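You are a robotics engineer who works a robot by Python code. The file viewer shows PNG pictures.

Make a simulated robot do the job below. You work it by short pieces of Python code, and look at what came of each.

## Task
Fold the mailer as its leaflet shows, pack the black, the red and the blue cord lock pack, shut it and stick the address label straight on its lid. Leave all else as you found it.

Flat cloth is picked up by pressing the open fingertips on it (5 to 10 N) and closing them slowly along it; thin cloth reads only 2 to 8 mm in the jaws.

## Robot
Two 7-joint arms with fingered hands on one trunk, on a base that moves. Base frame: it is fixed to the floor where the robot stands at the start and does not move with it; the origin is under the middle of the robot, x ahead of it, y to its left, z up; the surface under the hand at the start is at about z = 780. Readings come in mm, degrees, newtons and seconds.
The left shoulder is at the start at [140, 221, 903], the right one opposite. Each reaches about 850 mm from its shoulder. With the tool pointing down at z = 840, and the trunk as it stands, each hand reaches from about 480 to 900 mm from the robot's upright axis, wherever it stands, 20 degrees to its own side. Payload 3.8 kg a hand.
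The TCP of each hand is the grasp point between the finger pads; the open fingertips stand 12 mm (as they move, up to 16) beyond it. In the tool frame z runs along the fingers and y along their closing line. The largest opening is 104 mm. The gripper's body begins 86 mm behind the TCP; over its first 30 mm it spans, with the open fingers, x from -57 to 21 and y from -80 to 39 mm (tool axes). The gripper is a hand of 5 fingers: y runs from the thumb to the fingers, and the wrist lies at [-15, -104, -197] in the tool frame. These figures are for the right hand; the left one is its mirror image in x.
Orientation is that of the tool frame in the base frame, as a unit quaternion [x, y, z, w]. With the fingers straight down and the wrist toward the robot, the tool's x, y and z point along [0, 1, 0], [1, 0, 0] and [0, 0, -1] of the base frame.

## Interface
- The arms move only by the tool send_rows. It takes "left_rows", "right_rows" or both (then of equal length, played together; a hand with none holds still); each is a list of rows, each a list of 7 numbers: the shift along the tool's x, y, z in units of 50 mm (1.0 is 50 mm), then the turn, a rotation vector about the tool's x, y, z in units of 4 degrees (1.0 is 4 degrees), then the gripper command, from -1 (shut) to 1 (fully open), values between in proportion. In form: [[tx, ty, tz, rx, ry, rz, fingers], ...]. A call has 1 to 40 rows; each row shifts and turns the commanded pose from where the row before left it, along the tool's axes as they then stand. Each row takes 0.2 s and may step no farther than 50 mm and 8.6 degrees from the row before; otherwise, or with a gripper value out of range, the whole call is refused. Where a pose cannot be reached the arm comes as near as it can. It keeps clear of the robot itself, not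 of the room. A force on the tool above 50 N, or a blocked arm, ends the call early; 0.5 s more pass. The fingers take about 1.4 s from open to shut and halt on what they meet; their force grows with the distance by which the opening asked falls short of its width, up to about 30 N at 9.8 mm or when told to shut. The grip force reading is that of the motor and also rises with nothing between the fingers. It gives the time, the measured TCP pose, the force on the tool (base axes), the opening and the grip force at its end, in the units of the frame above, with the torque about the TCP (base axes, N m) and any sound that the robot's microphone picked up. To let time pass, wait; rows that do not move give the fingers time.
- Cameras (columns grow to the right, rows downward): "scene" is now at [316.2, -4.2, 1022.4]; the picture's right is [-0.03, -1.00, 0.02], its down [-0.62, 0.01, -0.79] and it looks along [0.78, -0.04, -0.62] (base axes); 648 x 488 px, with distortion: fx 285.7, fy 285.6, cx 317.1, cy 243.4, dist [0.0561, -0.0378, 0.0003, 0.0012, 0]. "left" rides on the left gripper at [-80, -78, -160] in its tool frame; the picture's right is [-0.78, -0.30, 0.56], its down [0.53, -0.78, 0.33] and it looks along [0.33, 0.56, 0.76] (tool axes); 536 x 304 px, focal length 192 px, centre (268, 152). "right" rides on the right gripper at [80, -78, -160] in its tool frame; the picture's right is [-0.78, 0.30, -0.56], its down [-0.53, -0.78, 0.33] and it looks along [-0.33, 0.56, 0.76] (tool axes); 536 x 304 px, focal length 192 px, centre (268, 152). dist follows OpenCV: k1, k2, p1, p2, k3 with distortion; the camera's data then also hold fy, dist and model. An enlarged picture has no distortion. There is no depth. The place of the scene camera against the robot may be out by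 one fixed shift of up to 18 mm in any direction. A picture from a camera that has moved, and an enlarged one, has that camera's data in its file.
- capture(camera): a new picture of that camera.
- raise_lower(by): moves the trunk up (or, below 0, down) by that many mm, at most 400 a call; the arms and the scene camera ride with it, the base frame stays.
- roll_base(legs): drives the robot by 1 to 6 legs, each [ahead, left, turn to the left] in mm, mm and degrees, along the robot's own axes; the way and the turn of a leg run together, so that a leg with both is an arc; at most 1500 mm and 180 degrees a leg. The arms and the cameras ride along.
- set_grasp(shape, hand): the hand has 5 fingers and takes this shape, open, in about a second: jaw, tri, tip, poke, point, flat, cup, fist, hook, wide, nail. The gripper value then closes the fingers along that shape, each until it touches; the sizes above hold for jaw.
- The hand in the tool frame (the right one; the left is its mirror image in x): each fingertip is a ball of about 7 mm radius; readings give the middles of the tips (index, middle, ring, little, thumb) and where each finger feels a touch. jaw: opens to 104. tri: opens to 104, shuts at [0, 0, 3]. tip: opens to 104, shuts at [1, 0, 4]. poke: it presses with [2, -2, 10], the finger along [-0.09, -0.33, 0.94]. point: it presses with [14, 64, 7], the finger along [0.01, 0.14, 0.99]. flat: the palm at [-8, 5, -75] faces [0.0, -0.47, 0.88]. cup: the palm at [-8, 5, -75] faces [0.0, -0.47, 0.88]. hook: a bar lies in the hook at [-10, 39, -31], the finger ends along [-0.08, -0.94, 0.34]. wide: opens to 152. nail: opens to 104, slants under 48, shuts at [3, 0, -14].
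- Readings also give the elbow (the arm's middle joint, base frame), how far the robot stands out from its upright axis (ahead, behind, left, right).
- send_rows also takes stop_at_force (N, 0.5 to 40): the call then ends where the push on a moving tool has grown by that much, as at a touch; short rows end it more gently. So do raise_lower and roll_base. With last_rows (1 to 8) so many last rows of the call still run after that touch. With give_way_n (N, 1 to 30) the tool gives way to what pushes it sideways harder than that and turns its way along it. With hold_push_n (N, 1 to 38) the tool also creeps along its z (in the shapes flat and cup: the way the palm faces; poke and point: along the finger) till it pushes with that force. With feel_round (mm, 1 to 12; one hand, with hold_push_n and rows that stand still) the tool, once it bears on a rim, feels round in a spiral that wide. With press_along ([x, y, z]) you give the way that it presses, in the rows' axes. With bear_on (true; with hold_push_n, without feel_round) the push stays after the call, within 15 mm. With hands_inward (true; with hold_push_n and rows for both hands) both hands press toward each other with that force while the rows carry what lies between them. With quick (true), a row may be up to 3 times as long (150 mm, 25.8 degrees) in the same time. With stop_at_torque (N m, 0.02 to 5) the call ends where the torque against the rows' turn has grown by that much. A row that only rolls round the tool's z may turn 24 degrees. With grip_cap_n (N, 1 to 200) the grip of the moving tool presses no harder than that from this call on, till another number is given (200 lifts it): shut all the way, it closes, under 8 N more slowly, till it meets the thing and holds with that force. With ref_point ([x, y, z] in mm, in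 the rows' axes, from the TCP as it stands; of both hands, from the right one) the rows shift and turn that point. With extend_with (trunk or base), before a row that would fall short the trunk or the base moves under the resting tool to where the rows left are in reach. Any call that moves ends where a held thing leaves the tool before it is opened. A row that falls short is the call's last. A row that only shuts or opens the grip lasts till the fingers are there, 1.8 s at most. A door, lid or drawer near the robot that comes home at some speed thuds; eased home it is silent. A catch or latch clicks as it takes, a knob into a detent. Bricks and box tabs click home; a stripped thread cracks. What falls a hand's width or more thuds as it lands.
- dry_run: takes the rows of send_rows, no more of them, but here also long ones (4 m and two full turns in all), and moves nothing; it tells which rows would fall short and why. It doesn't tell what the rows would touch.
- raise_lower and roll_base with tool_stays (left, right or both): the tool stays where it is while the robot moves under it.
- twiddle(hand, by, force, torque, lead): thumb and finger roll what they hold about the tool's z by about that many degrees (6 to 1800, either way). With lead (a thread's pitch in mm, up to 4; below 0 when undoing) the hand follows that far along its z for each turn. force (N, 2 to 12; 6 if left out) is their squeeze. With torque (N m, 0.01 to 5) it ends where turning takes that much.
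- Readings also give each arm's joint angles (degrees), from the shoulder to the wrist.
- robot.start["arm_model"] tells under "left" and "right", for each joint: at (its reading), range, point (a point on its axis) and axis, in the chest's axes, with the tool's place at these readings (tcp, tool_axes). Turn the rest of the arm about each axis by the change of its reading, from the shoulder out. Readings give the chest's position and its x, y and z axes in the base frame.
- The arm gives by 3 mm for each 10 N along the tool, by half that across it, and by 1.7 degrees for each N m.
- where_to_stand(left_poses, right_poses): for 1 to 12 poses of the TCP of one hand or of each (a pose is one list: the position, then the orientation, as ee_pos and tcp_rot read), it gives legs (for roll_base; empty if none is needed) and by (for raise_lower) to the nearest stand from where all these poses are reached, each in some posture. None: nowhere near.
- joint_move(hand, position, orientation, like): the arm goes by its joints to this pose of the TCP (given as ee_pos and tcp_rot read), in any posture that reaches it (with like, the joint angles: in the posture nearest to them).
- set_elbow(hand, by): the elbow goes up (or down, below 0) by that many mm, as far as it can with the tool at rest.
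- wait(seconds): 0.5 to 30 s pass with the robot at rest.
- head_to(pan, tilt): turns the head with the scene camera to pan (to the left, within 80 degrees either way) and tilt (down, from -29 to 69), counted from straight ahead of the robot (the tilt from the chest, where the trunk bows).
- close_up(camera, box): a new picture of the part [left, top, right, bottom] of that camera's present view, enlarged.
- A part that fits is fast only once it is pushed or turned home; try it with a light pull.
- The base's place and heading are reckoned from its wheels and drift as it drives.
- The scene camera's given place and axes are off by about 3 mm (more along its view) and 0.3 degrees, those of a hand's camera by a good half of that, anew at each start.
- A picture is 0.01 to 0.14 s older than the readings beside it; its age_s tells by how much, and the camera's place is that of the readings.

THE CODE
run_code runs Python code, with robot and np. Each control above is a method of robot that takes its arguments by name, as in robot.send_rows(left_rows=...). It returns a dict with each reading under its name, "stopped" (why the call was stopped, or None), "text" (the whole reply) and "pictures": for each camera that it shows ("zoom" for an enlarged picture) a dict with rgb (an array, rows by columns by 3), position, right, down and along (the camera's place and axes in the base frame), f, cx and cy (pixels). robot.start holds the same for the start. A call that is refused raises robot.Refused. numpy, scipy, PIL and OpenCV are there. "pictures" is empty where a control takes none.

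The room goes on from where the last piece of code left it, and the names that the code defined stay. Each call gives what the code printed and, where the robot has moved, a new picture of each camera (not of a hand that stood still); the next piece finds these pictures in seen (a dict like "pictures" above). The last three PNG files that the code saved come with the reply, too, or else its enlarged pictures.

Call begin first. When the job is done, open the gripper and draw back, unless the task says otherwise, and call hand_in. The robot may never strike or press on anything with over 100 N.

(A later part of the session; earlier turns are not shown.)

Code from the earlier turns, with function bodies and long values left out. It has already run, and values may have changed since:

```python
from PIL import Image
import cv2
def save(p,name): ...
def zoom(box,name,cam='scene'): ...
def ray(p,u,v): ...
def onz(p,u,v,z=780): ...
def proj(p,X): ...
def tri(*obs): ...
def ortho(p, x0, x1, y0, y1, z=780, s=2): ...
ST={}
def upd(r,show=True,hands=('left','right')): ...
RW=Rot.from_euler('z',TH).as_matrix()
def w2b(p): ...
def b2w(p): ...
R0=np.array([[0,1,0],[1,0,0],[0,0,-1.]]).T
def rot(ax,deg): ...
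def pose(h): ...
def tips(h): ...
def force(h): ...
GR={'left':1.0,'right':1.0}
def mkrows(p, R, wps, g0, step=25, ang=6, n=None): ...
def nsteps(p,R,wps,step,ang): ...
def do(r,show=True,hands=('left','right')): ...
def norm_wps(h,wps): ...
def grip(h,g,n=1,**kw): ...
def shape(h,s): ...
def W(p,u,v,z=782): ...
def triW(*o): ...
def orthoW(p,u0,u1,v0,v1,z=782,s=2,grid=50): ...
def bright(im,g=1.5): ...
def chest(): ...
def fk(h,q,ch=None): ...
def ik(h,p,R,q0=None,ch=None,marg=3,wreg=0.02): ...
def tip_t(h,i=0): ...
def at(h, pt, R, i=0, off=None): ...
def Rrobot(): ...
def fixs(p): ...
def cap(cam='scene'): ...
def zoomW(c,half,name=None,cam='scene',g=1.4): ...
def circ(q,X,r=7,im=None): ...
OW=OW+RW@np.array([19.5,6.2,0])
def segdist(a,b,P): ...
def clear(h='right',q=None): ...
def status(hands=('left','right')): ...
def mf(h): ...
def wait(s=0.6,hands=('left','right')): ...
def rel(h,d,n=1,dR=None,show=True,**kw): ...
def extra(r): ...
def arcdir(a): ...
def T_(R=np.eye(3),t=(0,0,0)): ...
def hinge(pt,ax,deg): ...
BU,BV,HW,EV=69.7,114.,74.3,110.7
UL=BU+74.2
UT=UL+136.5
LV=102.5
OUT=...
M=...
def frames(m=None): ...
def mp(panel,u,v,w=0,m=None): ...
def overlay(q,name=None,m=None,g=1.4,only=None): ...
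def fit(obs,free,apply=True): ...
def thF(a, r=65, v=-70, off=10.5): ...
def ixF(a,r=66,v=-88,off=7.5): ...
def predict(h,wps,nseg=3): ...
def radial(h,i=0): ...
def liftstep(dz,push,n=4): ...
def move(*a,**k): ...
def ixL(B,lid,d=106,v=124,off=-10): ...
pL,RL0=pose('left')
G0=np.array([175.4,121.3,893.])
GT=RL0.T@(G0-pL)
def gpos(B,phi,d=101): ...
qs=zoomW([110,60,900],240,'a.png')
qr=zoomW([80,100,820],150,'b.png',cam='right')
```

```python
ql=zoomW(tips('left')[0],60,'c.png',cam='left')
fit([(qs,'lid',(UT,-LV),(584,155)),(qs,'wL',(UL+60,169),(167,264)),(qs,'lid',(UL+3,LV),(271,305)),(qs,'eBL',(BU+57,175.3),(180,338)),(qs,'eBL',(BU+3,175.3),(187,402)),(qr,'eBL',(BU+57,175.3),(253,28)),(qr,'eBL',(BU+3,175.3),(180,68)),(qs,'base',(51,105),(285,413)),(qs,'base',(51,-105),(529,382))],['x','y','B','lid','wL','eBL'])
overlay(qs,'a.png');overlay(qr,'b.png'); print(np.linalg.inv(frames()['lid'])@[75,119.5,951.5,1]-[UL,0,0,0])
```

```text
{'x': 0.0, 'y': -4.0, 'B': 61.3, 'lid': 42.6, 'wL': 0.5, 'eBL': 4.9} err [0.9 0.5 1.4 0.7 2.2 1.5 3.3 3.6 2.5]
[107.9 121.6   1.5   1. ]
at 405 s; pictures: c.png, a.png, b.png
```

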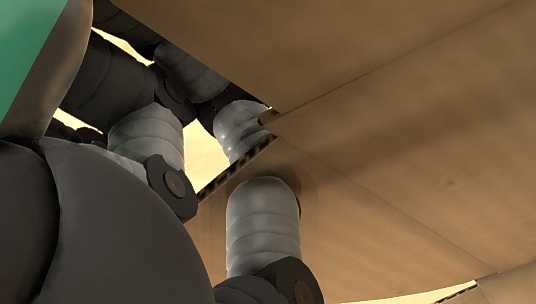

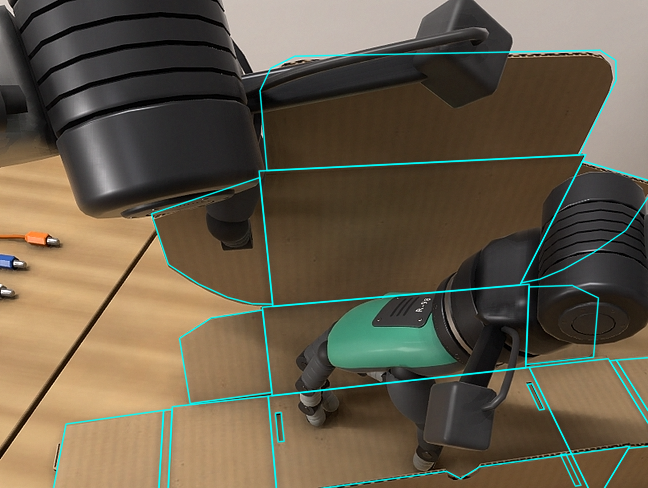

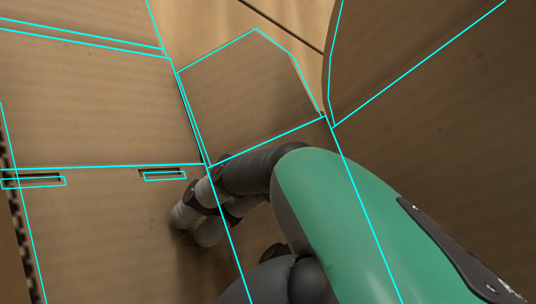

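```python
g1=np.array([75,119.5,951.5]); off=g1-gpos(61.3,103.9,108); print(off)
pL,RL1=pose('left'); GT=RL1.T@(g1-pL)
for B,phi in ((70,104),(79,104)):
    move(left=[(gpos(B,phi,108)+off-RL1@GT,RL1)],step=2,ang=2); wait(0.5)
qs=zoomW([110,60,900],240); qr=zoomW([80,100,820],150,cam='right'); M.update(B=79,lid=25,eBL=0); overlay(qs,'a.png');overlay(qr,'b.png')
```

```text
[-3.9 -1.8 -0.4]
  touch left i W[ 65.9 117.  953. ] t W[ 62.1 116.8 954.3]
  left nail p [ 65.8 116.5 944.2] F [ 1.3  3.1 -6. ] w 0.0 gf 30.0 idx [ 70.8 113.8 959.1] th [ 56.  114.8 958.1] 
  touch left i W[ 65.8 117.6 953. ] t W[ 62.2 116.5 954.5]
  meanF ('left', [1.45, 3.02, -5.07]) ('right', [-1.43, -2.22, 29.98])
  touch left i W[ 55.  116.7 958.9] t W[ 51.  117.2 959.4]
  left nail p [ 54.7 116.3 949.4] F [ 1.4 -2.8 -8.6] w 0.0 gf 30.1 idx [ 58.5 113.6 963.3] th [ 44.7 114.5 963.8] 
  touch left i W[ 54.6 116.4 957.5] t W[ 50.2 115.  960.6]
  meanF ('left', [1.91, -3.64, -8.36]) ('right', [-1.88, -0.52, 30.01])
at 410 s; pictures: scene, left, a.png, b.png
```

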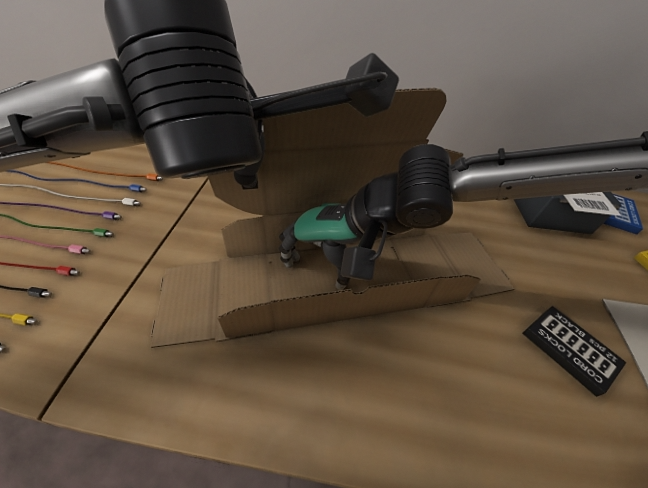

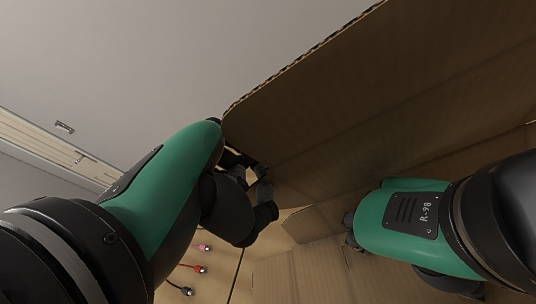

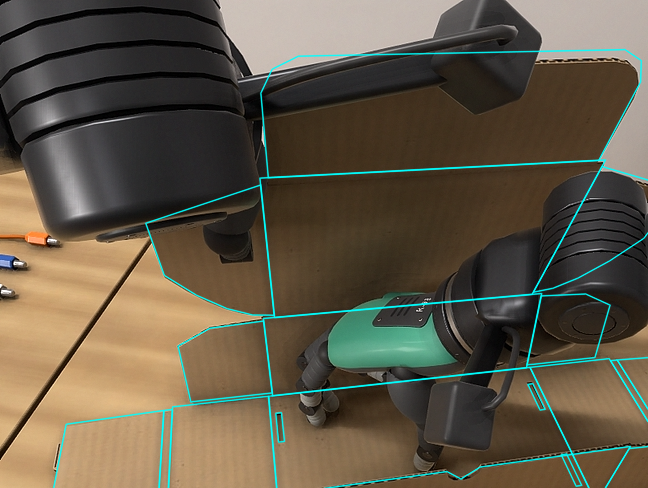

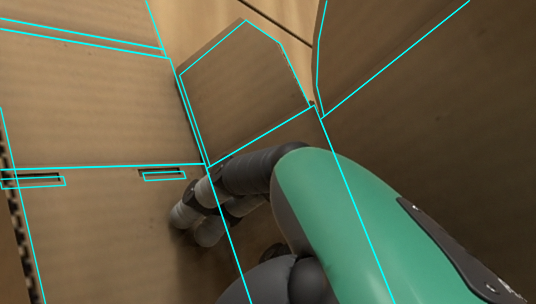

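```python
for B,phi in ((66,96),(55,86),(46,76)):
    Rr=rot('v',(104-phi))@RL1
    move(left=[(gpos(B,phi,108)+off*0.7-Rr@GT,Rr)],step=6,ang=3); wait(0.5,['left'])
grip('left',-0.2,3); rel('left',[15,10,35],4)
move(left=[([120,290,950],rot('z',-40)@R0)])
qs=zoomW([110,60,880],240); qr=zoomW([80,100,820],150,cam='right'); ql=zoomW([120,60,850],200,cam='left'); M.update(B=45,lid=28,eBL=0); overlay(qs,'a.png');overlay(qr,'b.png');overlay(ql,'c.png')
```

```text
touch left i W[ 87.8 118.8 957.2] t W[ 84.2 117.9 958.2]
  left nail p [ 85.9 117.8 947.8] F [ 0.4 -5.4 -6.7] w 0.0 gf 30.0 idx [ 91.7 115.1 961. ] th [ 78.2 116.1 963.5] 
  touch left i W[ 86.7 118.7 957.6] t W[ 84.5 118.2 957.7]
  meanF ('left', [-0.03, -4.27, -7.2])
  touch left i W[115.9 119.9 952.7] t W[113.2 121.3 953.7]
  left nail p [113.6 119.3 943.2] F [-0.8 -4.8 -3. ] w 0.0 gf 29.7 idx [121.6 116.7 955.2] th [107.7 118.4 959.1] 
  touch left i W[116.1 120.4 952. ] t W[112.9 121.1 953. ]
  meanF ('left', [-0.35, -3.96, -3.03])
  touch left i W[145.6 120.9 939.1] t W[143.  121.5 940.7]
  left nail p [141.4 120.  930.5] F [ 0.6 -0.2 -1. ] w 0.0 gf 30.4 idx [151.4 117.3 940.9] th [138.3 118.9 947.2] 
  touch left i W[145.5 122.1 938.4] t W[142.3 121.6 940.8]
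  meanF ('left', [-0.23, -2.48, -0.64])
  left nail p [141.9 120.6 929.6] F [-0.2 -0.6  0.1] w 41.1 gf 0.0 idx [171.8 122.6 938.5] th [117.1 116.3 950. ] 
  left nail p [155.8 130.9 964.4] F [ 0.9  0.5 -0.7] w 41.1 gf 0.0 idx [185.6 132.7 973.3] th [130.9 126.6 984.7] 
  left nail p [120.5 289.3 948.8] F [-0.4 -0.   0.2] w 41.1 gf 0.0 idx [140.5 270.  962.9] th [ 97.9 306.7 964.3]
at 421 s; pictures: scene, left, a.png, b.png, c.png
```

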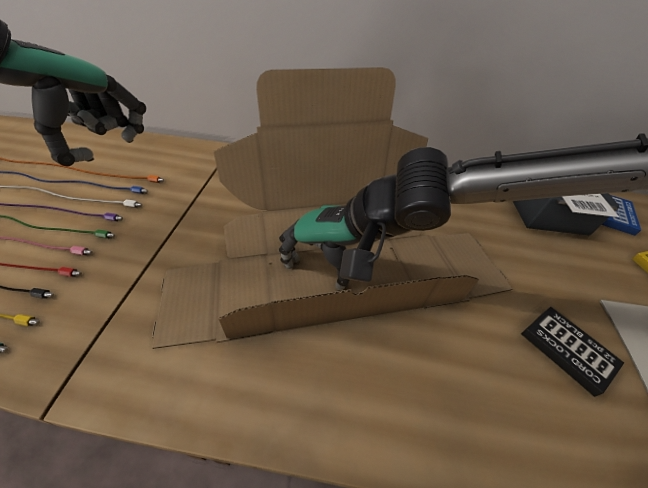

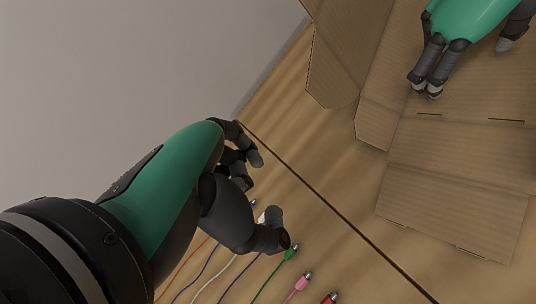

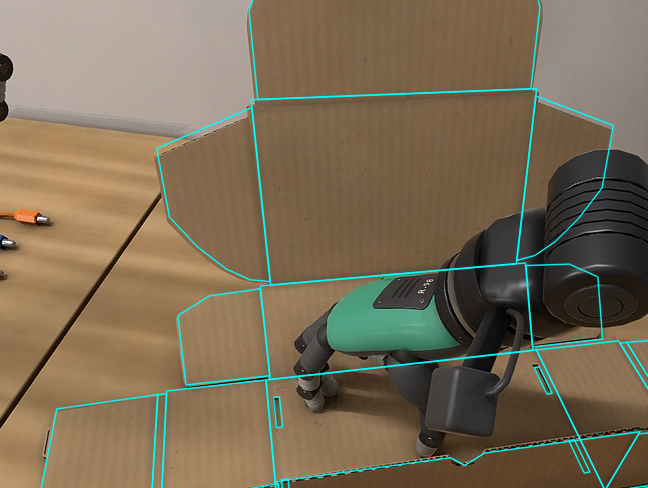

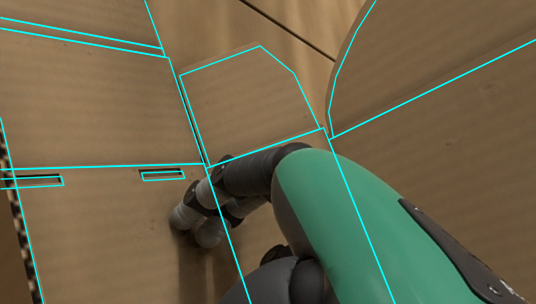

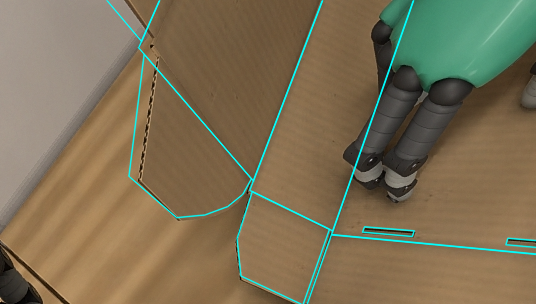

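```python
M.update(B=45,lid=30)
move(left=[([0,300,1040],rot('z',-58)@rot('v',-8)@R0)])
do(robot.head_to(pan=30,tilt=5),False)
def toolview(h,q,x,y0=-130,y1=110,z0=-210,z1=20,s=2.2):
    p,R=pose(h);Wd=int((y1-y0)*s);H=int((z1-z0)*s);c,r=np.meshgrid(np.arange(Wd),np.arange(H))
    X=(np.stack([np.full(c.shape,x),y0+c/s,z0+r/s],-1).reshape(-1,3)@R.T+p)@RW.T+OW
    uv=proj(q,X).reshape(H,Wd,2).astype(np.float32); im=bright(cv2.remap(np.asarray(q['rgb']).astype(np.uint8),uv[...,0],uv[...,1],cv2.INTER_CUBIC),1.6).copy()
    for y in range(-120,y1,20):
        cv2.putText(im,str(y),(int((y-y0)*s)-12,H-4),0,0.35,(255,255,0),1)
        for z in range(-200,z1,20): cv2.circle(im,(int((y-y0)*s),int((z-z0)*s)),1,(0,255,255),-1)
    for z in range(-200,z1,20): cv2.putText(im,str(z),(0,int((z-z0)*s)+4),0,0.35,(255,255,0),1)
    return im
ims=[];FT={}
for s,g in (('point',1),('poke',1),('tip',-0.7),('jaw',-0.7),('jaw',0.4),('flat',1)):
    shape('left',s); GR['left']=g; do(robot.send_rows(left_rows=[[0,0,0,0,0,0,g]]*8),False); FT[s,g]=ST['left_fingertips']
    p,R=pose('left'); q=zoomW(p+R@[0,-10,-90],190); ims.append(toolview('left',q,-8))
Image.fromarray(np.vstack([np.hstack(ims[:3]),np.hstack(ims[3:])])).save('a.png'); print(FT)
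p,R=pose('left'); print(R.T@(b2w(q['position'])-p), (fk('left',ST['left_joint angles'])[2][4:]-p)@R)
```

```text
left nail p [   0.3  298.3 1040.9] F [-0.4  0.7 -0.2] w 41.1 gf 0.1 idx [  12.3  275.6 1058.6] th [ -16.8  323.3 1052.4] 
{('point', 1): [[-14.4, 63.5, 0.2], [10.0, -7.5, -56.3], [24.6, -8.5, -62.7], [36.8, -10.5, -66.5], [-18.1, 31.1, -26.3]], ('poke', 1): [[-2.8, -1.3, 3.4], [9.3, -3.8, -46.8], [24.9, -6.6, -55.3], [37.3, -9.1, -62.1], [-5.5, -3.4, -40.5]], ('tip', -0.7): [[-1.2, 13.5, 4.5], [9.3, -3.8, -46.8], [24.9, -6.6, -55.3], [36.5, -7.7, -61.8], [0.2, -16.0, 3.0]], ('jaw', -0.7): [[-5.4, 13.1, 4.0], [11.1, 14.5, 4.3], [27.1, 14.9, -0.7], [42.7, 18.1, -12.3], [0.7, -16.8, 3.0]], ('jaw', 0.4): [[-6.2, 42.7, 3.9], [11.3, 43.3, 4.1], [27.5, 43.3, 0.4], [42.9, 44.9, -13.8], [-0.1, -45.0, 3.9]], ('flat', 1): [[-12.5, 96.1, -24.5], [10.8, 106.6, -19.0], [31.7, 97.2, -23.4], [54.5, 74.7, -35.8], [-39.8, 57.2, -47.0]]}
[-282.     0.7 -171.6] [[ -23.1 -299.8  -97.9]
 [  13.2 -104.3 -198.8]
 [  13.3  -71.1 -155. ]]
at 445 s; pictures: scene, left, a.png
```

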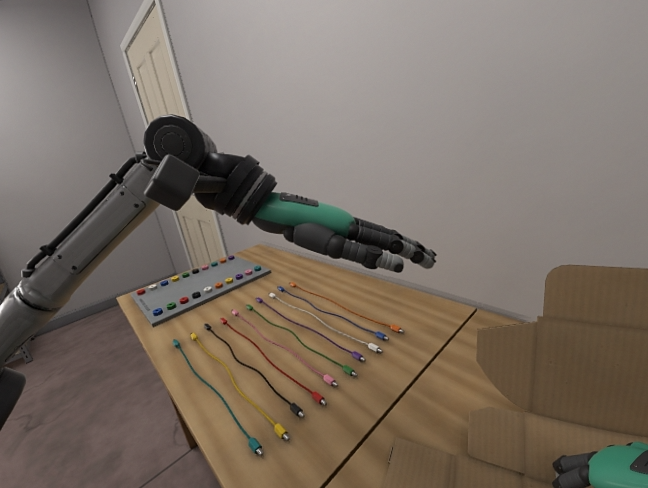

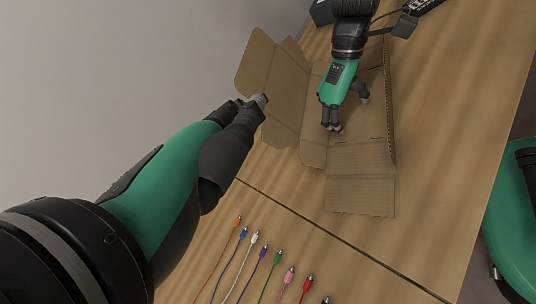

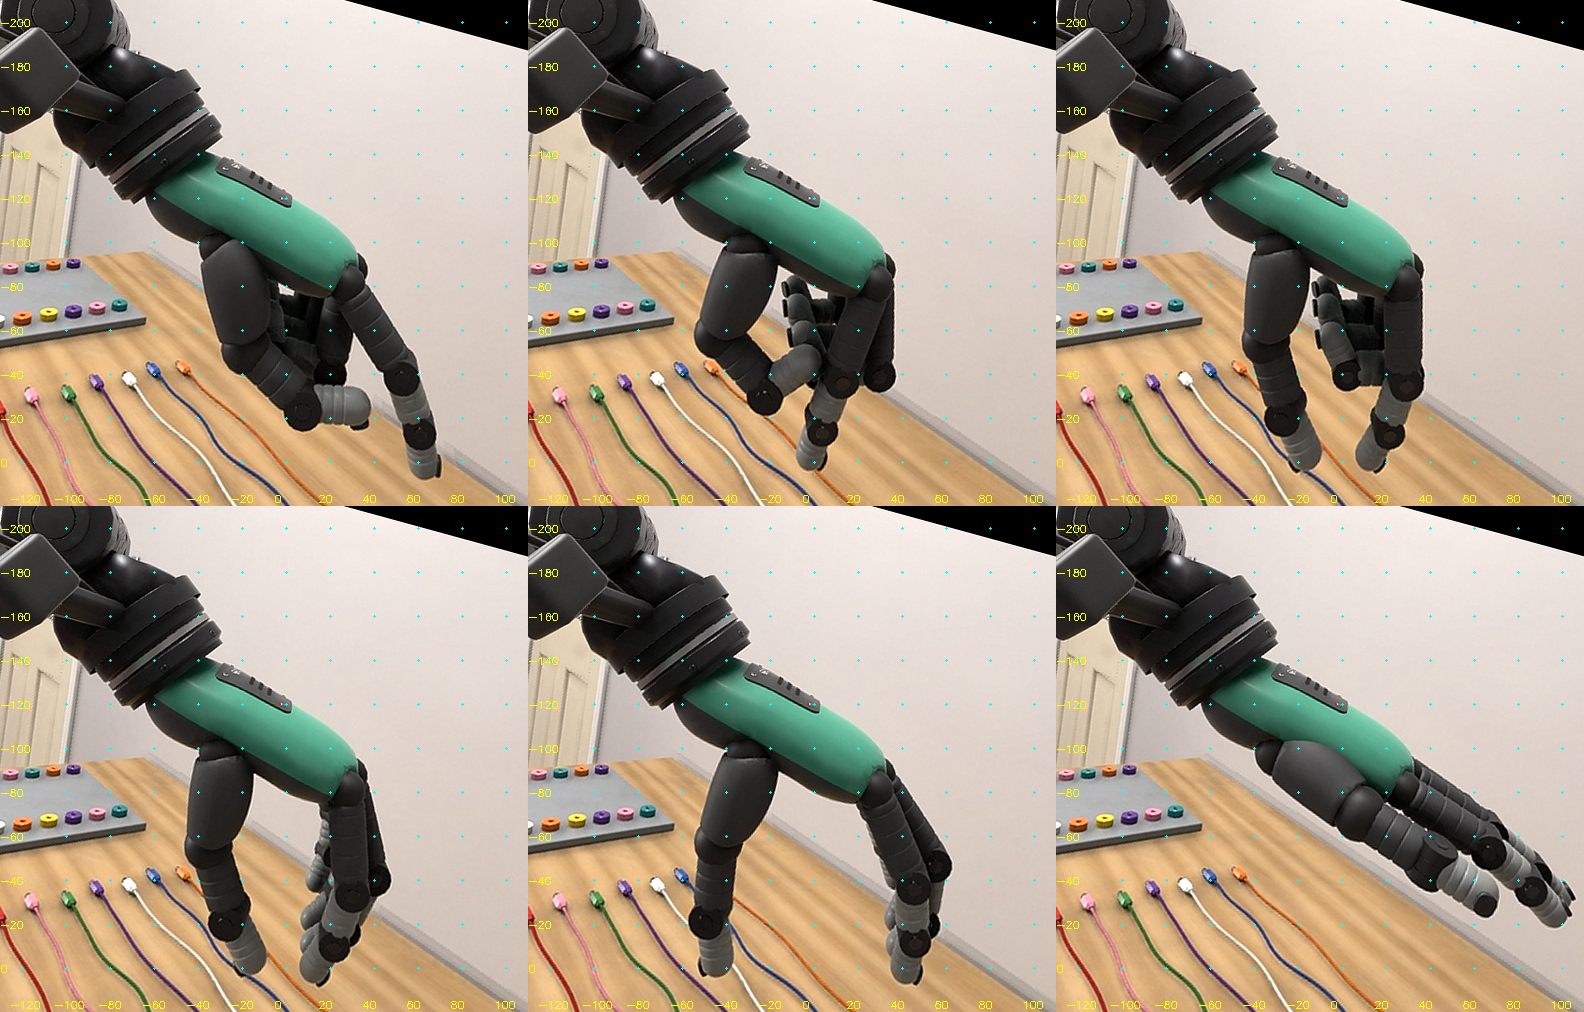

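```python
from matplotlib.path import Path as MPath
```

```text
Traceback (most recent call last):
  File "code58", line 1, in <module>
    from matplotlib.path import Path as MPath
ModuleNotFoundError: No module named 'matplotlib'
at 445 s; pictures: none, as the robot has not moved
```

```python
def chain(name,pts,rs,out):
    pts=np.array(pts,float)
    for i in range(len(pts)-1):
        n=max(1,int(np.linalg.norm(pts[i+1]-pts[i])/6))
        for k in range(n+(i==len(pts)-2)):
            t=k/n; nm=name+('_tip' if i==len(pts)-2 and t>0.55 else '')
            out.append((nm,pts[i]*(1-t)+pts[i+1]*t,rs[i]*(1-t)+rs[i+1]*t))
def handmodel(h,s,g=1):
    # right hand coordinates, mirrored for the left
    o=[];w=52*(g+1);ty=w/2+6.5
    MC=[(8,27,-83),(-11,31,-84),(-29,28,-87),(-45,22,-91)]
    curl=[None,[(-10,29,-34),(-9,4,-32),(-9,-4,-47)],[(-26,24,-38),(-25,0,-39),(-25,-7,-55)],[(-39,16,-48),(-37,-3,-47),(-36,-8,-62)]]
    def fing(x,ty,dz=0,ex=0): return [(x,29+ex+(ty-13.5)*.53,-36+dz),(x,21+ex*.5+(ty-13.5)*.8,-12+dz),(x,ty,4+dz)]
    th=[(4,-35-(ty-16)*.25,-53),(1,-27-(ty-16)*.72,-21),(0,-ty-1,3)]
    F=list(curl)
    if s=='point':
        F[0]=[(12,53,-39),(13,61,-15),(14,63.5,0)];th=[(15,-19,-50),(18,9,-27),(18,31,-26)];F[1]=[(-10,22,-36),(-10,0,-40),(-10,-7,-56)]
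    elif s=='poke': F[0]=[(5,12,-37),(4,3,-13),(2,-1,3)];th=[(8,-44,-56),(6,-22,-30),(5,-3,-40)]
    elif s=='tip': F[0]=fing(1,ty)
    elif s=='tri': F[0]=fing(8.6,ty);F[1]=fing(-9,ty,0,8)
    elif s=='jaw': F=[fing(6,ty),fing(-11,ty,0,9),fing(-28,ty,-4,5),fing(-43,ty+3,-17,0)]
    elif s=='nail':
        F[0]=[(4,41+(ty-6)*.75,-33-(ty-6)*.4),(3,22+(ty-6)*1.0,-14-(ty-6)*.2),(2,ty,-14)];th=[(4,-47-(ty-6)*.15,-53),(2,-ty-24,-18),(1,-ty-1,-15)]
    elif s=='flat':
        F=[[(10,66,-56),(11,85,-38),(12,96,-24)],[(-11,73,-54),(-11,94,-33),(-11,106,-19)],[(-30,67,-58),(-31,86,-37),(-32,97,-23)],[(-50,52,-65),(-53,66,-47),(-55,75,-36)]];th=[(28,8,-80),(36,38,-60),(40,57,-47)]
    for nm,m,f in zip('imrl',MC,F): chain(nm,[m]+f,[9.5,9,8.5,7],o)
    chain('t',[(8,-27,-95)]+th,[16,12,10,7.5],o)
    for x in (4,-10,-24,-38):
        chain('palm',[(x,20,-91),(x,-10,-107),(-13+(x+17)*.6,-45,-127)],[14,17,19],o)
    chain('wrist',[(-13,-55,-140),(-13,-71,-157),(-13,-104,-199)],[33,39,52],o)
    chain('cam',[(30,-78,-160),(70,-78,-160),(84,-82,-168)],[10,12,26],o)
    names=np.array([a for a,b,c in o]);P=np.array([b for a,b,c in o]);r=np.array([c for a,b,c in o])
    if h=='left': P=P*[-1,1,1]
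    return names,P,r
def polydist(P2,poly):
    poly=np.array(poly,float);A=poly;B=np.roll(poly,-1,0);D=B-A
    t=np.clip(((P2[:,None]-A)*D).sum(-1)/(D*D).sum(-1),0,1); d=np.linalg.norm(P2[:,None]-(A+t[...,None]*D),axis=-1).min(1)
    y=P2[:,None,1];x=P2[:,None,0]
    with np.errstate(all='ignore'): c=((A[:,1]>y)!=(B[:,1]>y))&(x<D[:,0]*(y-A[:,1])/D[:,1]+A[:,0])
    return np.where(c.sum(1)%2==1,0,d)
def gaps(h,s,g,p,R,m=None,skip=(),thr=12,hm=None):
    names,P,r=hm or handmodel(h,s,g); X=P@R.T+p; T=frames(m); out={}
    for k,poly in OUT.items():
        if k.startswith('slot'): continue
        L=(X-T[k][:3,3])@T[k][:3,:3]; d=np.hypot(polydist(L[:,:2],poly),L[:,2]+1.3)-r-1.3
        for nm in np.unique(names[d<thr]):
            if (nm,k) in skip or nm in skip: continue
            out[nm+'/'+k]=round(float(d[names==nm].min()),1)
    d=X[:,2]-r-780
    for nm in np.unique(names[d<thr]):
        if nm not in skip: out[nm+'/table']=round(float(d[names==nm].min()),1)
    return out
def hh(a,b):
    (n1,P1,r1),(n2,P2,r2)=[handmodel(*x[:3]) for x in(a,b)]
    X1=P1@a[4].T+a[3];X2=P2@b[4].T+b[3];d=np.linalg.norm(X1[:,None]-X2,axis=-1)-r1[:,None]-r2
    i,j=np.unravel_index(d.argmin(),d.shape);return round(float(d.min())),str(n1[i]),str(n2[j])
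def drawhand(q,h,im=None,s=None,g=None):
    names,P,r=handmodel(h,s or ST[h+'_shape'],GR[h] if g is None else g);p,R=pose(h);im=bright(q['rgb'],1.4).copy() if im is None else im
    for X,rr in zip(P@R.T+p,r): im=circ(q,X,rr,im)
    return im
def cur(h): return (h,ST[h+'_shape'],GR[h],*pose(h))
do(robot.head_to(pan=-8,tilt=30),False)
qs=zoomW([0,0,880],200); Image.fromarray(drawhand(qs,'right')).save('a.png')
ql=zoomW([0,0,880],200,cam='left'); Image.fromarray(drawhand(ql,'right')).save('b.png')
print(gaps(*cur('right')))
for yaw in (30,50,70):
  for u in (-20,-10,0):
    R=rot('z',yaw)@R0;p=np.array([u,20,794.])
    hm=handmodel('right','tri',0.2)
    g0=gaps('right','tri',0.2,p,R,dict(M,B=122,lid=-90),skip=('i_tip','m_tip','t_tip'),hm=hm,thr=8)
    for l in range(-70,30,2):
        g=gaps('right','tri',0.2,p,R,dict(M,B=122,lid=l),thr=0,hm=hm); g={k:v for k,v in g.items() if k.split('/')[1] in('lid','tuck','wL','wR')}
        if g: break
    print(yaw,u,{k:v for k,v in g0.items() if k.split('/')[1] not in('base','table')},l,g)
```

```text
{'i/base': 8.2, 'i_tip/base': 0.9, 'm/base': 8.3, 'm_tip/base': 1.0, 't/base': 11.5, 't_tip/base': 0.7, 'i/table': 10.2, 'i_tip/table': 2.9, 'm/table': 10.3, 'm_tip/table': 3.0, 't_tip/table': 2.7}
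30 -20 {'t/F': -0.3, 'l/B': 6.8, 'm/B': -2.8, 'r/B': 5.7, 'l/lid': 6.8, 'm/lid': -3.9, 'r/lid': 5.3} -70 {'m/lid': -3.4}
30 -10 {'i/B': 1.7, 'l/B': -2.9, 'm/B': -9.7, 'r/B': -4.1, 'i/lid': 0.8, 'l/lid': -2.5, 'm/lid': -7.9, 'r/lid': -4.7} -70 {'l/lid': -2.4, 'm/lid': -9.2, 'r/lid': -4.4}
30 0 {'i/B': -7.1, 'l/B': -9.9, 'm/B': -8.1, 'r/B': -9.1, 'i/lid': -8.1, 'l/lid': -8.5, 'm/lid': -7.8, 'r/lid': -8.5} -70 {'i/lid': -7.7, 'l/lid': -10.3, 'm/lid': -9.2, 'r/lid': -10.2}
50 -20 {'t/F': 7.4, 'l/B': -0.2, 'm/B': 4.0, 'r/B': 3.9, 'l/lid': 0.0, 'm/lid': 3.2, 'r/lid': 3.5} -42 {'l/lid': -1.1}
50 -10 {'l/B': -7.8, 'm/B': -5.2, 'r/B': -5.9, 'l/lid': -8.4, 'm/lid': -6.5, 'r/lid': -6.5} -70 {'l/lid': -8.1, 'm/lid': -6.0, 'r/lid': -6.2}
50 0 {'i/B': 2.2, 'l/B': -8.6, 'l_tip/B': 5.6, 'm/B': -9.5, 'r/B': -10.0, 'i/lid': 1.4, 'l/lid': -8.4, 'l_tip/lid': 6.7, 'm/lid': -9.7, 'r/lid': -8.5} -70 {'l/lid': -10.4, 'm/lid': -9.1, 'r/lid': -9.3}
70 -20 {'l/B': -2.3, 'r/B': 6.5, 'l/lid': -2.0, 'r/lid': 6.0} -70 {'l/lid': -1.8}
70 -10 {'l/B': -9.5, 'l_tip/B': 6.3, 'm/B': 5.6, 'r/B': -3.4, 'l/lid': -8.2, 'l_tip/lid': 7.4, 'm/lid': 4.9, 'r/lid': -4.0} -70 {'l/lid': -9.8, 'r/lid': -3.6}
70 0 {'l/B': -9.4, 'l_tip/B': 2.1, 'm/B': -3.8, 'r/B': -8.6, 'r_tip/B': 2.4, 'l/lid': -8.9, 'l_tip/lid': 2.0, 'm/lid': -4.9, 'r/lid': -8.9, 'r_tip/lid': 2.7} -70 {'l/lid': -9.2, 'l_tip/lid': -0.8, 'm/lid': -4.5, 'r/lid': -9.6}
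at 446 s; pictures: scene, a.png, b.png
```

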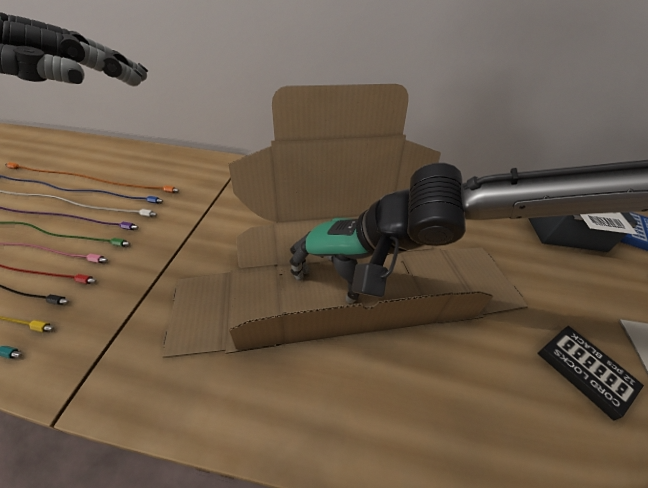

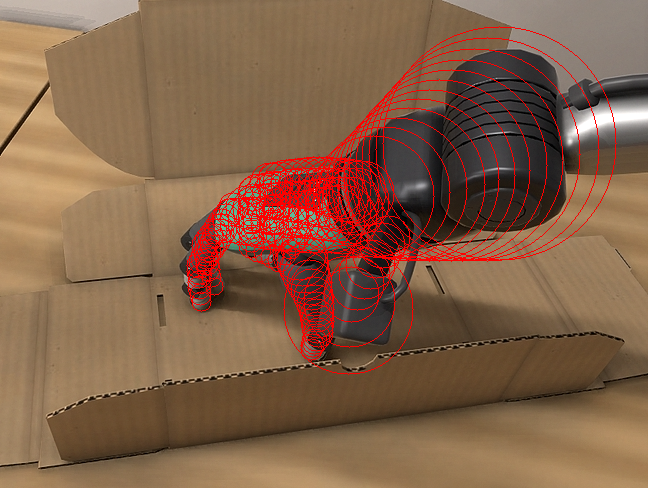

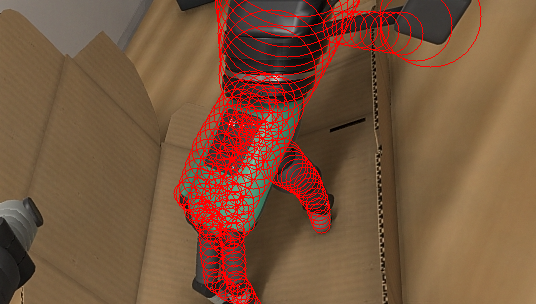

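```python
def sel(g,pan,inv=False): return {k:v for k,v in g.items() if (k.split('/')[1] in pan)!=inv}
LID=('lid','tuck','wL','wR')
hm=handmodel('right','tip',-1)
for yaw in (0,25,50):
  for lean in (15,25,35):
   for u in (-30,-15):
    R=rot('v',lean)@rot('z',yaw)@R0;p=np.array([u,30,790.])-R@[0,0,3]
    g0=sel(gaps('right','tip',-1,p,R,dict(M,B=122,lid=-90),hm=hm,thr=8),LID+('base','table'),True)
    for l in range(-70,30,2):
        g=sel(gaps('right','tip',-1,p,R,dict(M,B=122,lid=l),thr=0,hm=hm),LID)
        if g: break
    q,e1,e2=ik('right',p,R)
    print(yaw,lean,u,g0,l,g,e1,e2,min(list(clear('right',q).values())[:3]))
for s,tp in (('point',[-14,63.5,0]),('flat',[11,106,-19])):
  hm=handmodel('left',s)
  for yaw in (-90,-105,-120):
    for lean in (0,15,30):
      for tilt in (0,-20):
        R=rot('v',lean)@rot('z',yaw)@rot('v',tilt)@R0; worst={}
        for B,l in ((45,30),(60,30),(90,15),(122,-40)):
            m=dict(M,B=B,lid=l);p=mp('B',BU+60,95,-10,m)-R@tp
            for k,v in gaps('left',s,1,p,R,m,hm=hm,thr=3,skip=[('i_tip','B'),('m_tip','B'),('i_tip','eBL'),('m_tip','eBL')]).items(): worst[k]=min(worst.get(k,99),v)
            if B==45: q,e1,e2=ik('left',p,R)
        if len(worst)<3: print(s,yaw,lean,tilt,worst,e1,e2)
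```

```text
0 15 -30 {'i/B': 7.2, 'm/B': 3.6, 'r/B': 7.9} -36 {'m/lid': -0.7} 0.0 0.0 83
0 15 -15 {'i/B': -7.2, 'l/B': 2.1, 'm/B': -8.0, 'r/B': -6.2} -70 {'i/lid': -6.5, 'm/lid': -9.0, 'r/lid': -5.7} 0.0 0.0 85
0 25 -30 {'i/B': -5.1, 'l/B': 2.4, 'm/B': -8.6, 'palm/B': 6.0, 'r/B': -5.4} -70 {'i/lid': -4.9, 'm/lid': -8.9, 'r/lid': -4.5} 0.0 0.0 86
0 25 -15 {'i/B': -9.1, 'l/B': -9.8, 'm/B': -10.5, 'r/B': -10.2} -70 {'i/lid': -6.3, 'l/lid': -9.6, 'm/lid': -3.0, 'palm/lid': -11.1, 'r/lid': -6.9} 0.0 0.0 80
0 35 -30 {'i/B': -8.1, 'l/B': -9.3, 'm/B': -10.0, 'palm/B': -2.1, 'r/B': -10.1} -70 {'i/lid': -2.6, 'l/lid': -9.9, 'palm/lid': -15.2, 'r/lid': -2.6} 0.0 0.0 69
0 35 -15 {'i/B': -7.8, 'l/B': -8.4, 'l_tip/B': 7.7, 'm/B': -10.2, 'r/B': -8.9} -70 {'palm/lid': -16.4} 0.0 0.0 63
25 15 -30 {'l/B': -0.0, 'm/B': 1.7, 'r/B': -1.6} -70 {'r/lid': -0.9} 0.0 0.0 56
25 15 -15 {'i/B': -2.9, 'l/B': -10.3, 'm/B': -9.3, 'r/B': -9.0} -70 {'i/lid': -2.4, 'l/lid': -10.6, 'm/lid': -10.4, 'palm/lid': -6.9, 'r/lid': -10.4} 0.0 0.0 57
25 25 -30 {'i/B': -0.5, 'l/B': -9.4, 'm/B': -9.8, 'palm/B': 2.5, 'r/B': -9.0} -70 {'i/lid': -0.3, 'l/lid': -9.0, 'm/lid': -10.4, 'palm/lid': -12.5, 'r/lid': -9.1} 0.0 0.0 57
25 25 -15 {'i/B': -9.8, 'l/B': -8.1, 'l_tip/B': 3.5, 'm/B': -9.5, 'r/B': -10.3} -70 {'i/lid': -10.1, 'm/lid': -1.0, 'palm/lid': -13.4} 0.0 0.0 57
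25 35 -30 {'i/B': -10.0, 'l/B': -8.7, 'm/B': -10.4, 'palm/B': -1.4, 'r/B': -9.3} -70 {'i/lid': -8.3, 'palm/lid': -14.5} 0.0 0.0 54
25 35 -15 {'i/B': -9.4, 'l/B': -8.0, 'l_tip/B': -2.3, 'm/B': -9.3, 'r/B': -10.2, 'r_tip/B': 5.4} -70 {'l_tip/lid': -2.2, 'palm/lid': -16.2} 0.0 0.0 56
50 15 -30 {'l/B': -9.8, 'm/B': 5.6, 'r/B': -4.4} -70 {'l/lid': -9.0, 'palm/lid': -2.6, 'r/lid': -3.6} 0.0 0.0 36
50 15 -15 {'i/B': 5.5, 'l/B': -8.8, 'l_tip/B': -0.3, 'm/B': -7.3, 'r/B': -9.9} -70 {'l/lid': -5.6, 'm/lid': -7.5, 'palm/lid': -14.4, 'r/lid': -10.1} 0.0 0.0 34
50 25 -30 {'l/B': -9.6, 'l_tip/B': 6.6, 'm/B': -7.1, 'palm/B': 2.7, 'r/B': -10.5} -70 {'m/lid': -6.8, 'palm/lid': -15.3, 'r/lid': -6.2} 0.0 0.0 28
50 25 -15 {'i/B': -5.0, 'l/B': -8.4, 'l_tip/B': -6.2, 'm/B': -9.6, 'r/B': -8.6, 'r_tip/B': 3.7} -70 {'i/lid': -5.2, 'l_tip/lid': -3.4, 'm/lid': -5.0, 'palm/lid': -16.4} 0.0 0.0 28
50 35 -30 {'i/B': -5.2, 'l/B': -10.4, 'l_tip/B': 4.6, 'm/B': -9.6, 'palm/B': -1.2, 'r/B': -10.6} -70 {'i/lid': -4.5, 'm/lid': -1.1, 'palm/lid': -16.6, 'palm_tip/lid': -2.2} 0.0 0.0 30
50 35 -15 {'i/B': -8.6, 'l/B': -10.1, 'l_tip/B': -8.1, 'm/B': -10.4, 'palm/B': 7.7, 'r/B': -9.5, 'r_tip/B': 1.2} -70 {'i/lid': -6.2, 'palm/lid': -18.5, 'palm_tip/lid': -14.1} 0.0 0.0 35
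at 446 s; pictures: none, as the robot has not moved
```

```python
hm=handmodel('right','tip',-1)
for yaw in (70,85,100):
  for lean in (4,10,16):
   for u in (-48,-38):
    R=rot('v',lean)@rot('z',yaw)@R0;p=np.array([u,85,790.])-R@[0,0,3]
    g0=sel(gaps('right','tip',-1,p,R,dict(M,B=122,lid=-90),hm=hm,thr=8),LID+('base','table','SL'),True)
    for l in range(-70,30,2):
        g=sel(gaps('right','tip',-1,p,R,dict(M,B=122,lid=l),thr=0,hm=hm),LID)
        if g: break
    q,e1,e2=ik('right',p,R)
    print(yaw,lean,u,g0,l,g,e1,e2,min(list(clear('right',q).values())[:3]))
res=[]
for s,tp,nm in (('point',[-14,63.5,0],'i_tip'),('flat',[11,106,-19],'m_tip'),('poke',[-2,-1,3],'i_tip')):
  hm=handmodel('left',s)
  for yaw in (-90,-105,-120,-135):
    for lean in (0,15,30):
      for tilt in (15,0,-20,-35):
        R=rot('v',lean)@rot('z',yaw)@rot('v',tilt)@R0; worst={}
        for B,l in ((45,30),(60,30),(90,15),(122,-40)):
            m=dict(M,B=B,lid=l);p=mp('B',BU+58,100,-9.7,m)-R@tp
            for k,v in gaps('left',s,1,p,R,m,hm=hm,thr=8,skip=[(nm,'B'),(nm,'eBL')]).items(): worst[k]=min(worst.get(k,99),v)
            if B==45: p45=p
        res.append((min(worst.values(),default=8),s,yaw,lean,tilt,worst,p45,R))
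res.sort(key=lambda x:-x[0])
for r_ in res[:14]: print(r_[:6],ik('left',r_[6],r_[7])[1:])
```

```text
70 4 -48 {'t/F': -1.6} -18 {'wrist_tip/tuck': -2.6} 0.0 0.0 36
70 4 -38 {} -30 {'l/lid': -0.9} 0.0 0.0 35
70 10 -48 {'t/F': 5.1} -28 {'l/lid': -0.8} 0.0 0.0 31
70 10 -38 {'l/B': 1.0} -48 {'l/lid': -0.8} 0.0 0.0 31
70 16 -48 {'l/B': 1.8} -50 {'l/lid': -0.6} 0.0 0.0 32
70 16 -38 {'l/B': -6.1, 'palm/B': 7.7, 'r/B': 3.1, 'r/eBL': 6.2} -70 {'l/lid': -6.1} 0.0 0.0 35
85 4 -48 {'t/F': 5.7} -28 {'wrist_tip/tuck': -1.6} 0.0 0.0 27
85 4 -38 {} -32 {'wrist_tip/lid': -0.3, 'wrist_tip/tuck': -1.2} 0.0 0.0 30
85 10 -48 {} -36 {'wrist_tip/lid': -2.1, 'wrist_tip/tuck': -2.2} 0.0 0.0 33
85 10 -38 {'l/B': 3.1, 'l/eBL': 6.5} -44 {'l/wL': -0.1} 0.0 0.0 36
85 16 -48 {'l/B': 4.1, 'l/eBL': 7.1} -44 {'wrist_tip/lid': -4.3, 'wrist_tip/tuck': -4.0, 'l/wL': -0.0} 0.0 0.0 40
85 16 -38 {'l/B': -4.3, 'l_tip/B': 7.8, 'l/eBL': 0.2} -70 {'l/lid': -4.0, 'l/wL': -3.7} 0.0 0.0 44
100 4 -48 {} -38 {'wrist_tip/lid': -3.2, 'wrist_tip/tuck': -3.3} 0.0 0.0 37
100 4 -38 {} -42 {'wrist_tip/lid': -3.5, 'wrist_tip/tuck': -3.5} 0.0 0.0 40
100 10 -48 {} -48 {'wrist_tip/lid': -1.1, 'wrist_tip/tuck': -0.7} 0.0 0.0 45
100 10 -38 {} -52 {'wrist_tip/lid': -1.6, 'wrist_tip/tuck': -1.1} 0.0 0.0 49
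100 16 -48 {} -58 {'wrist_tip/lid': -0.7} 0.0 0.0 55
100 16 -38 {'l/B': 1.2, 'l_tip/B': 6.1, 'l/eBL': 2.3} -62 {'wrist_tip/lid': -1.1} 0.4 0.1 59
(0.4, 'point', -135, 30, -20, {'i/B': 0.6, 'i/lid': 1.6, 'i/eBL': 2.8, 'i/wL': 3.8, 'l/table': 0.4, 'm/table': 7.0, 'r/table': 1.0, 't/table': 7.3, 'wrist_tip/table': 7.2}) (60.0, 24.3)
(-0.3, 'point', -120, 30, -20, {'i/B': -0.3, 'i/lid': 0.8, 'i/eBL': 0.9, 'i/wL': 2.8, 'l/table': 4.5, 'r/table': 5.4}) (39.7, 16.2)
(-1.3, 'point', -120, 15, -35, {'i/B': -1.3, 'i/lid': 1.5, 'i/eBL': -1.0, 'i/wL': 2.3, 'l/table': 6.0, 'r/table': 5.0, 't/table': 5.8}) (31.8, 13.2)
(-1.9, 'point', -105, 30, -20, {'i/B': -1.9, 'i/lid': -0.1, 'i/eBL': -1.0, 't/eBL': 6.2, 't_tip/eBL': 3.2, 'i/wL': 0.5}) (18.3, 7.5)
(-2.1, 'point', -135, 15, -35, {'i/B': 0.3, 'i/lid': 1.8, 'i/eBL': 1.2, 'i/wL': 3.9, 'l/table': 3.8, 'm/table': 6.0, 'r/table': 2.6, 't/table': 0.6, 'wrist/table': 1.6, 'wrist_tip/table': -2.1}) (53.9, 22.2)
(-2.6, 'poke', -135, 30, -35, {'i/B': -2.6, 'i/lid': -1.8, 'm/lid': 6.6, 'i/eBL': -0.7, 'i/wL': -1.1, 'wrist_tip/table': 0.2}) (49.5, 19.1)
(-2.8, 'point', -135, 15, -20, {'i/B': -2.8, 'i/lid': -2.0, 'i/eBL': -0.3, 'i/wL': -0.7}) (46.8, 19.4)
(-2.9, 'point', -135, 30, 0, {'i/B': -2.9, 'i/lid': -2.5, 'i/eBL': 2.3, 'i/wL': -1.1}) (53.5, 22.0)
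(-3.1, 'point', -135, 0, -35, {'i/B': -3.1, 'i/lid': -1.2, 'i/eBL': -2.0, 'i/wL': -0.7}) (42.6, 17.9)
(-3.2, 'point', -120, 30, 0, {'i/B': -3.2, 'i/lid': -2.8, 'i/eBL': 1.6, 'i/wL': -1.8}) (39.4, 16.2)
(-3.7, 'point', -105, 30, 0, {'i/B': -3.7, 'i/lid': -3.2, 'i/eBL': 0.9, 't_tip/eBL': 6.6, 'i/wL': -2.7, 't_tip/wL': 5.0}) (23.8, 9.8)
(-3.8, 'point', -105, 15, -35, {'i/B': -3.4, 'i/lid': 1.4, 'i/eBL': -3.8, 't_tip/eBL': 4.6, 'i/wL': -0.9, 't/eBL': -0.4}) (8.4, 3.5)
(-3.9, 'point', -120, 15, -20, {'i/B': -3.9, 'i/lid': -2.3, 'i/eBL': -2.2, 'i/wL': -2.2}) (27.5, 11.5)
(-4.1, 'poke', -120, 30, -35, {'i/B': -4.1, 'i/lid': -2.8, 'i/eBL': -2.2, 'i/wL': -3.0}) (28.9, 11.6)
at 446 s; pictures: none, as the robot has not moved
```

```python
hm=handmodel('left','point');tp=np.array([-14,63.5,0])
def backpose(R,B,l,r=62,v=98):
    m=dict(M,B=B,lid=l);p=mp('B',BU+r,v,-9.7,m)-R@tp;n=-frames(m)['B'][:3,2]
    for k in range(40):
        g=gaps('left','point',1,p+n*k,R,m,hm=hm,thr=0)
        if not g: break
        gl=g
    return p+n*k,k,(gl if k else {})
print(ST['left_joint angles'])
for yaw in (-85,-95,-105):
  for lean in (0,10,20):
    for tilt in (0,-15,-30):
        R=rot('v',lean)@rot('z',yaw)@rot('v',tilt)@R0
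        p,k,g=backpose(R,45,30); q,e1,e2=ik('left',p,R,wreg=0.005)
        p2,k2,g2=backpose(R,122,-38); q2,e3,e4=ik('left',p2,R,q,wreg=0.005)
        print(yaw,lean,tilt,k,list(g),e1,e2,'|',k2,list(g2),e3,e4,q.round())
```

```text
[95.3, 67.2, -44.4, 111.9, 108.9, -80.3, -9.5]
-85 0 0 39 ['palm/wL'] 0.0 0.0 | 12 ['palm/wL'] 0.0 0.0 [ 87.  24. -64.  62.  96. -75. -54.]
-85 0 -15 32 ['palm/wL'] 0.0 0.0 | 6 ['palm/wL'] 0.0 0.0 [ 78.  28. -56.  65. 105. -69. -64.]
-85 0 -30 17 ['i/wL'] 0.0 0.0 | 12 ['t/eBL'] 0.0 0.0 [ 68.  29. -47.  66. 114. -67. -74.]
-85 10 0 24 ['palm/wL'] 0.0 0.0 | 2 ['t/wL'] 0.0 0.0 [ 90.  18. -63.  51. 100. -84. -54.]
-85 10 -15 18 ['palm/wL'] 0.0 0.0 | 0 [] 0.0 0.0 [ 80.  25. -56.  59. 107. -76. -59.]
-85 10 -30 13 ['i/wL'] 0.0 0.0 | 12 ['t/eBL'] 0.0 0.0 [ 70.  27. -48.  61. 115. -72. -67.]
-85 20 0 11 ['t_tip/wL'] 0.0 0.0 | 0 [] 0.0 0.0 [ 93.  11. -62.  36. 102. -93. -55.]
-85 20 -15 15 ['t/eBL'] 0.0 0.0 | 0 [] 0.0 0.0 [ 83.  19. -56.  47. 109. -84. -57.]
-85 20 -30 11 ['t/eBL'] 0.0 0.0 | 11 ['t/eBL'] 0.0 0.0 [ 73.  24. -49.  55. 116. -77. -61.]
-95 0 0 32 ['palm/wL'] 0.0 0.0 | 0 [] 0.0 0.0 [ 90.  18. -63.  51.  98. -82. -68.]
-95 0 -15 20 ['palm/wL'] 0.0 0.0 | 0 [] 0.0 0.0 [ 82.  21. -55.  52. 107. -80. -75.]
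-95 0 -30 13 ['i/wL'] 0.0 0.0 | 3 ['t/eBL'] 0.0 0.0 [ 75.  20. -47.  48. 115. -80. -85.]
-95 10 0 11 ['i/B', 'i/lid', 'i/wL'] 0.0 0.0 | 0 [] 0.0 0.0 [ 93.  12. -62.  39. 101. -91. -67.]
-95 10 -15 10 ['i/B', 'i/wL'] 0.0 0.0 | 0 [] 0.0 0.0 [ 85.  16. -55.  42. 108. -87. -72.]
-95 10 -30 8 ['i/B', 'i/eBL', 'i/wL'] 0.0 0.0 | 4 ['t/eBL'] 0.0 0.0 [ 78.  17. -47.  40. 116. -86. -79.]
-95 20 0 7 ['i/B', 'i/lid', 'i/wL'] 4.1 1.7 | 0 [] 0.0 0.0 [ 99.  -1. -66.  11. 106. -99. -75.]
-95 20 -15 6 ['i/B', 'i/lid', 'i/wL'] 0.0 0.0 | 0 [] 0.0 0.0 [ 91.   5. -52.  16. 107. -97. -76.]
-95 20 -30 5 ['i/B'] 0.0 0.0 | 4 ['t/eBL'] 0.0 0.0 [ 81.  12. -47.  29. 116. -92. -75.]
-105 0 0 19 ['palm/wL'] 0.0 0.0 | 0 [] 0.0 0.0 [ 93.  11. -63.  38.  99. -89. -80.]
-105 0 -15 13 ['i/wL'] 0.0 0.0 | 0 [] 0.0 0.0 [ 89.  10. -55.  31. 106. -91. -89.]
-105 0 -30 9 ['i/B', 'i/wL'] 1.7 0.7 | 0 [] 0.0 0.0 [  90.    5.  -59.   11.  123.  -95. -103.]
-105 10 0 10 ['i/B', 'i/lid', 'i/wL'] 3.6 1.5 | 0 [] 0.0 0.0 [100.  -2. -65.  11. 103. -97. -88.]
-105 10 -15 8 ['i/B'] 4.8 2.0 | 0 [] 0.0 0.0 [ 95.   2. -60.  11. 112. -97. -92.]
-105 10 -30 6 ['i/B'] 7.3 3.1 | 0 [] 0.0 0.0 [ 90.   5. -66.  11. 132. -96. -96.]
-105 20 0 7 ['i/B'] 15.0 6.3 | 0 [] 0.0 0.0 [  98.   -1.  -62.   11.  103. -100.  -83.]
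-105 20 -15 5 ['i/B', 'i/lid'] 13.3 5.6 | 0 [] 0.0 0.0 [ 94.   3. -67.  11. 121. -98. -86.]
-105 20 -30 4 ['i/B'] 12.6 5.3 | 0 [] 0.0 0.0 [ 89.   5. -64.  11. 132. -97. -88.]
at 446 s; pictures: none, as the robot has not moved
```

```python
QUIET=set()
rel('right',[0,0,25],3,show=False); move(right=[([-10,60,900],rot('z',65)@R0)])
shape('right','tip'); grip('right',-1,2,grip_cap_n=8)
RH=rot('v',9)@rot('z',85)@R0
move(right=[(np.array([-44,85,880.]),RH)]); move(right=[(np.array([-44,85,830.]),RH)],step=15); print(gaps(*cur('right')),clear())
move(right=[(np.array([-44,85,805.]),RH)],step=10,stop_at_force=3);
move(right=[(np.array([-44,85,785.]),RH)],step=3,stop_at_force=3)
rel('right',[0,0,0],8,hold_push_n=18,bear_on=True,press=[0,0,-1]); print(gaps(*cur('right')),clear())
shape('left','point')
RP=rot('v',13)@rot('z',-95)@rot('v',-15)@R0
p45,k,g=backpose(RP,45,30,v=88); print(p45,k,g)
move(left=[([120,300,950],RP),(p45+[20,110,30],RP)]); print(gaps(*cur('left')))
qs=zoomW([110,100,880],240); overlay(qs,'a.png');ql=zoomW([120,100,850],150,cam='left');overlay(ql,'b.png')
```

```text
right tri p [-10.4  58.7 901.2] F [0.1 1.3 0.2] w 72.6 gf 0.0 idx [  0.7 101.  897.4] th [-29.3  18.  897.9] clr 64
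  right tip p [-11.5  59.7 899.4] F [0.1 0.2 0. ] w 0.0 gf 8.3 idx [-11.9  63.  895.2] th [-13.6  52.7 895.9] clr 63
  right tip p [-43.9  82.3 882.3] F [-0.1  0.6  0. ] w 0.0 gf 7.6 idx [-45.8  87.2 878.5] th [-44.1  77.3 879.2] clr 50
  right tip p [-42.4  85.8 830.7] F [-0.5  0.2  0. ] w 0.0 gf 7.4 idx [-44.7  90.3 826.7] th [-42.2  78.5 826.3] clr 41
{} {'upper': 41, 'fore': 46, 'hand': 365, 'elbow': array([-168., -297., 1094.])}
  right tip p [-43.6  86.8 803.6] F [-0.1 -0.4  0.6] w 0.0 gf 7.7 idx [-45.8  91.2 799.6] th [-42.4  80.9 801. ] clr 48
STOPPED: stopped in row 6 (right hand): the force on the tool changed by as much as was asked; the commanded pose now lies on the row's line, as far along as the tool go
  right tip p [-44.5  86.2 795.2] F [-0.5 -0.3  1.4] w 0.0 gf 7.8 idx [-47.4  88.1 792.1] th [-43.3  80.3 792.6] clr 46
  touch right t W[-41.6  79.  786.5]
  right tip p [-44.2  86.4 795. ] F [-1.4 -4.  19. ] w 0.0 gf 8.1 idx [-47.   88.5 791.1] th [-43.8  79.  790.6] clr 47
{'i/base': 11.5, 'i_tip/base': 2.1, 't_tip/base': 2.7, 'i_tip/SL': 10.8, 'i_tip/table': 4.1, 't_tip/table': 4.7} {'upper': 47, 'fore': 52, 'hand': 367, 'elbow': array([-164., -289., 1095.])}
  touch right t W[-39.9  79.6 784.4]
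[139.7 147.  792.3] 9 {'i/B': -0.2, 'i/lid': -0.3}
  >> left hand out of reach, approached as far as the arm can: row 11 (row 11: the arm is stretched; short by 14.0 mm and 0.0 degrees)
  touch right t W[-40.1  78.1 784.5]
  left point p [155.2 261.1 834.3] F [-0.4 -0.6  0. ] w 96.1 gf 0.0 idx [139.9 201.8 854.1] th [143.5 239.7 872.3] 
Traceback (most recent call last):
  File "code63", line 12, in <module>
    move(left=[([120,300,950],RP),(p45+[20,110,30],RP)]); print(gaps(*cur('left')))
    ~~~~^^^^^^^^^^^^^^^^^^^^^^^^^^^^^^^^^^^^^^^^^^^^^^^^
  File "code46", line 4, in move
    if not k.get('dry') and 'out of reach' in r['text']: raise Exception('fell short')
                                                         ^^^^^^^^^^^^^^^^^^^^^^^^^^^^^
Exception: fell short
at 467 s; pictures: scene, right, left
```

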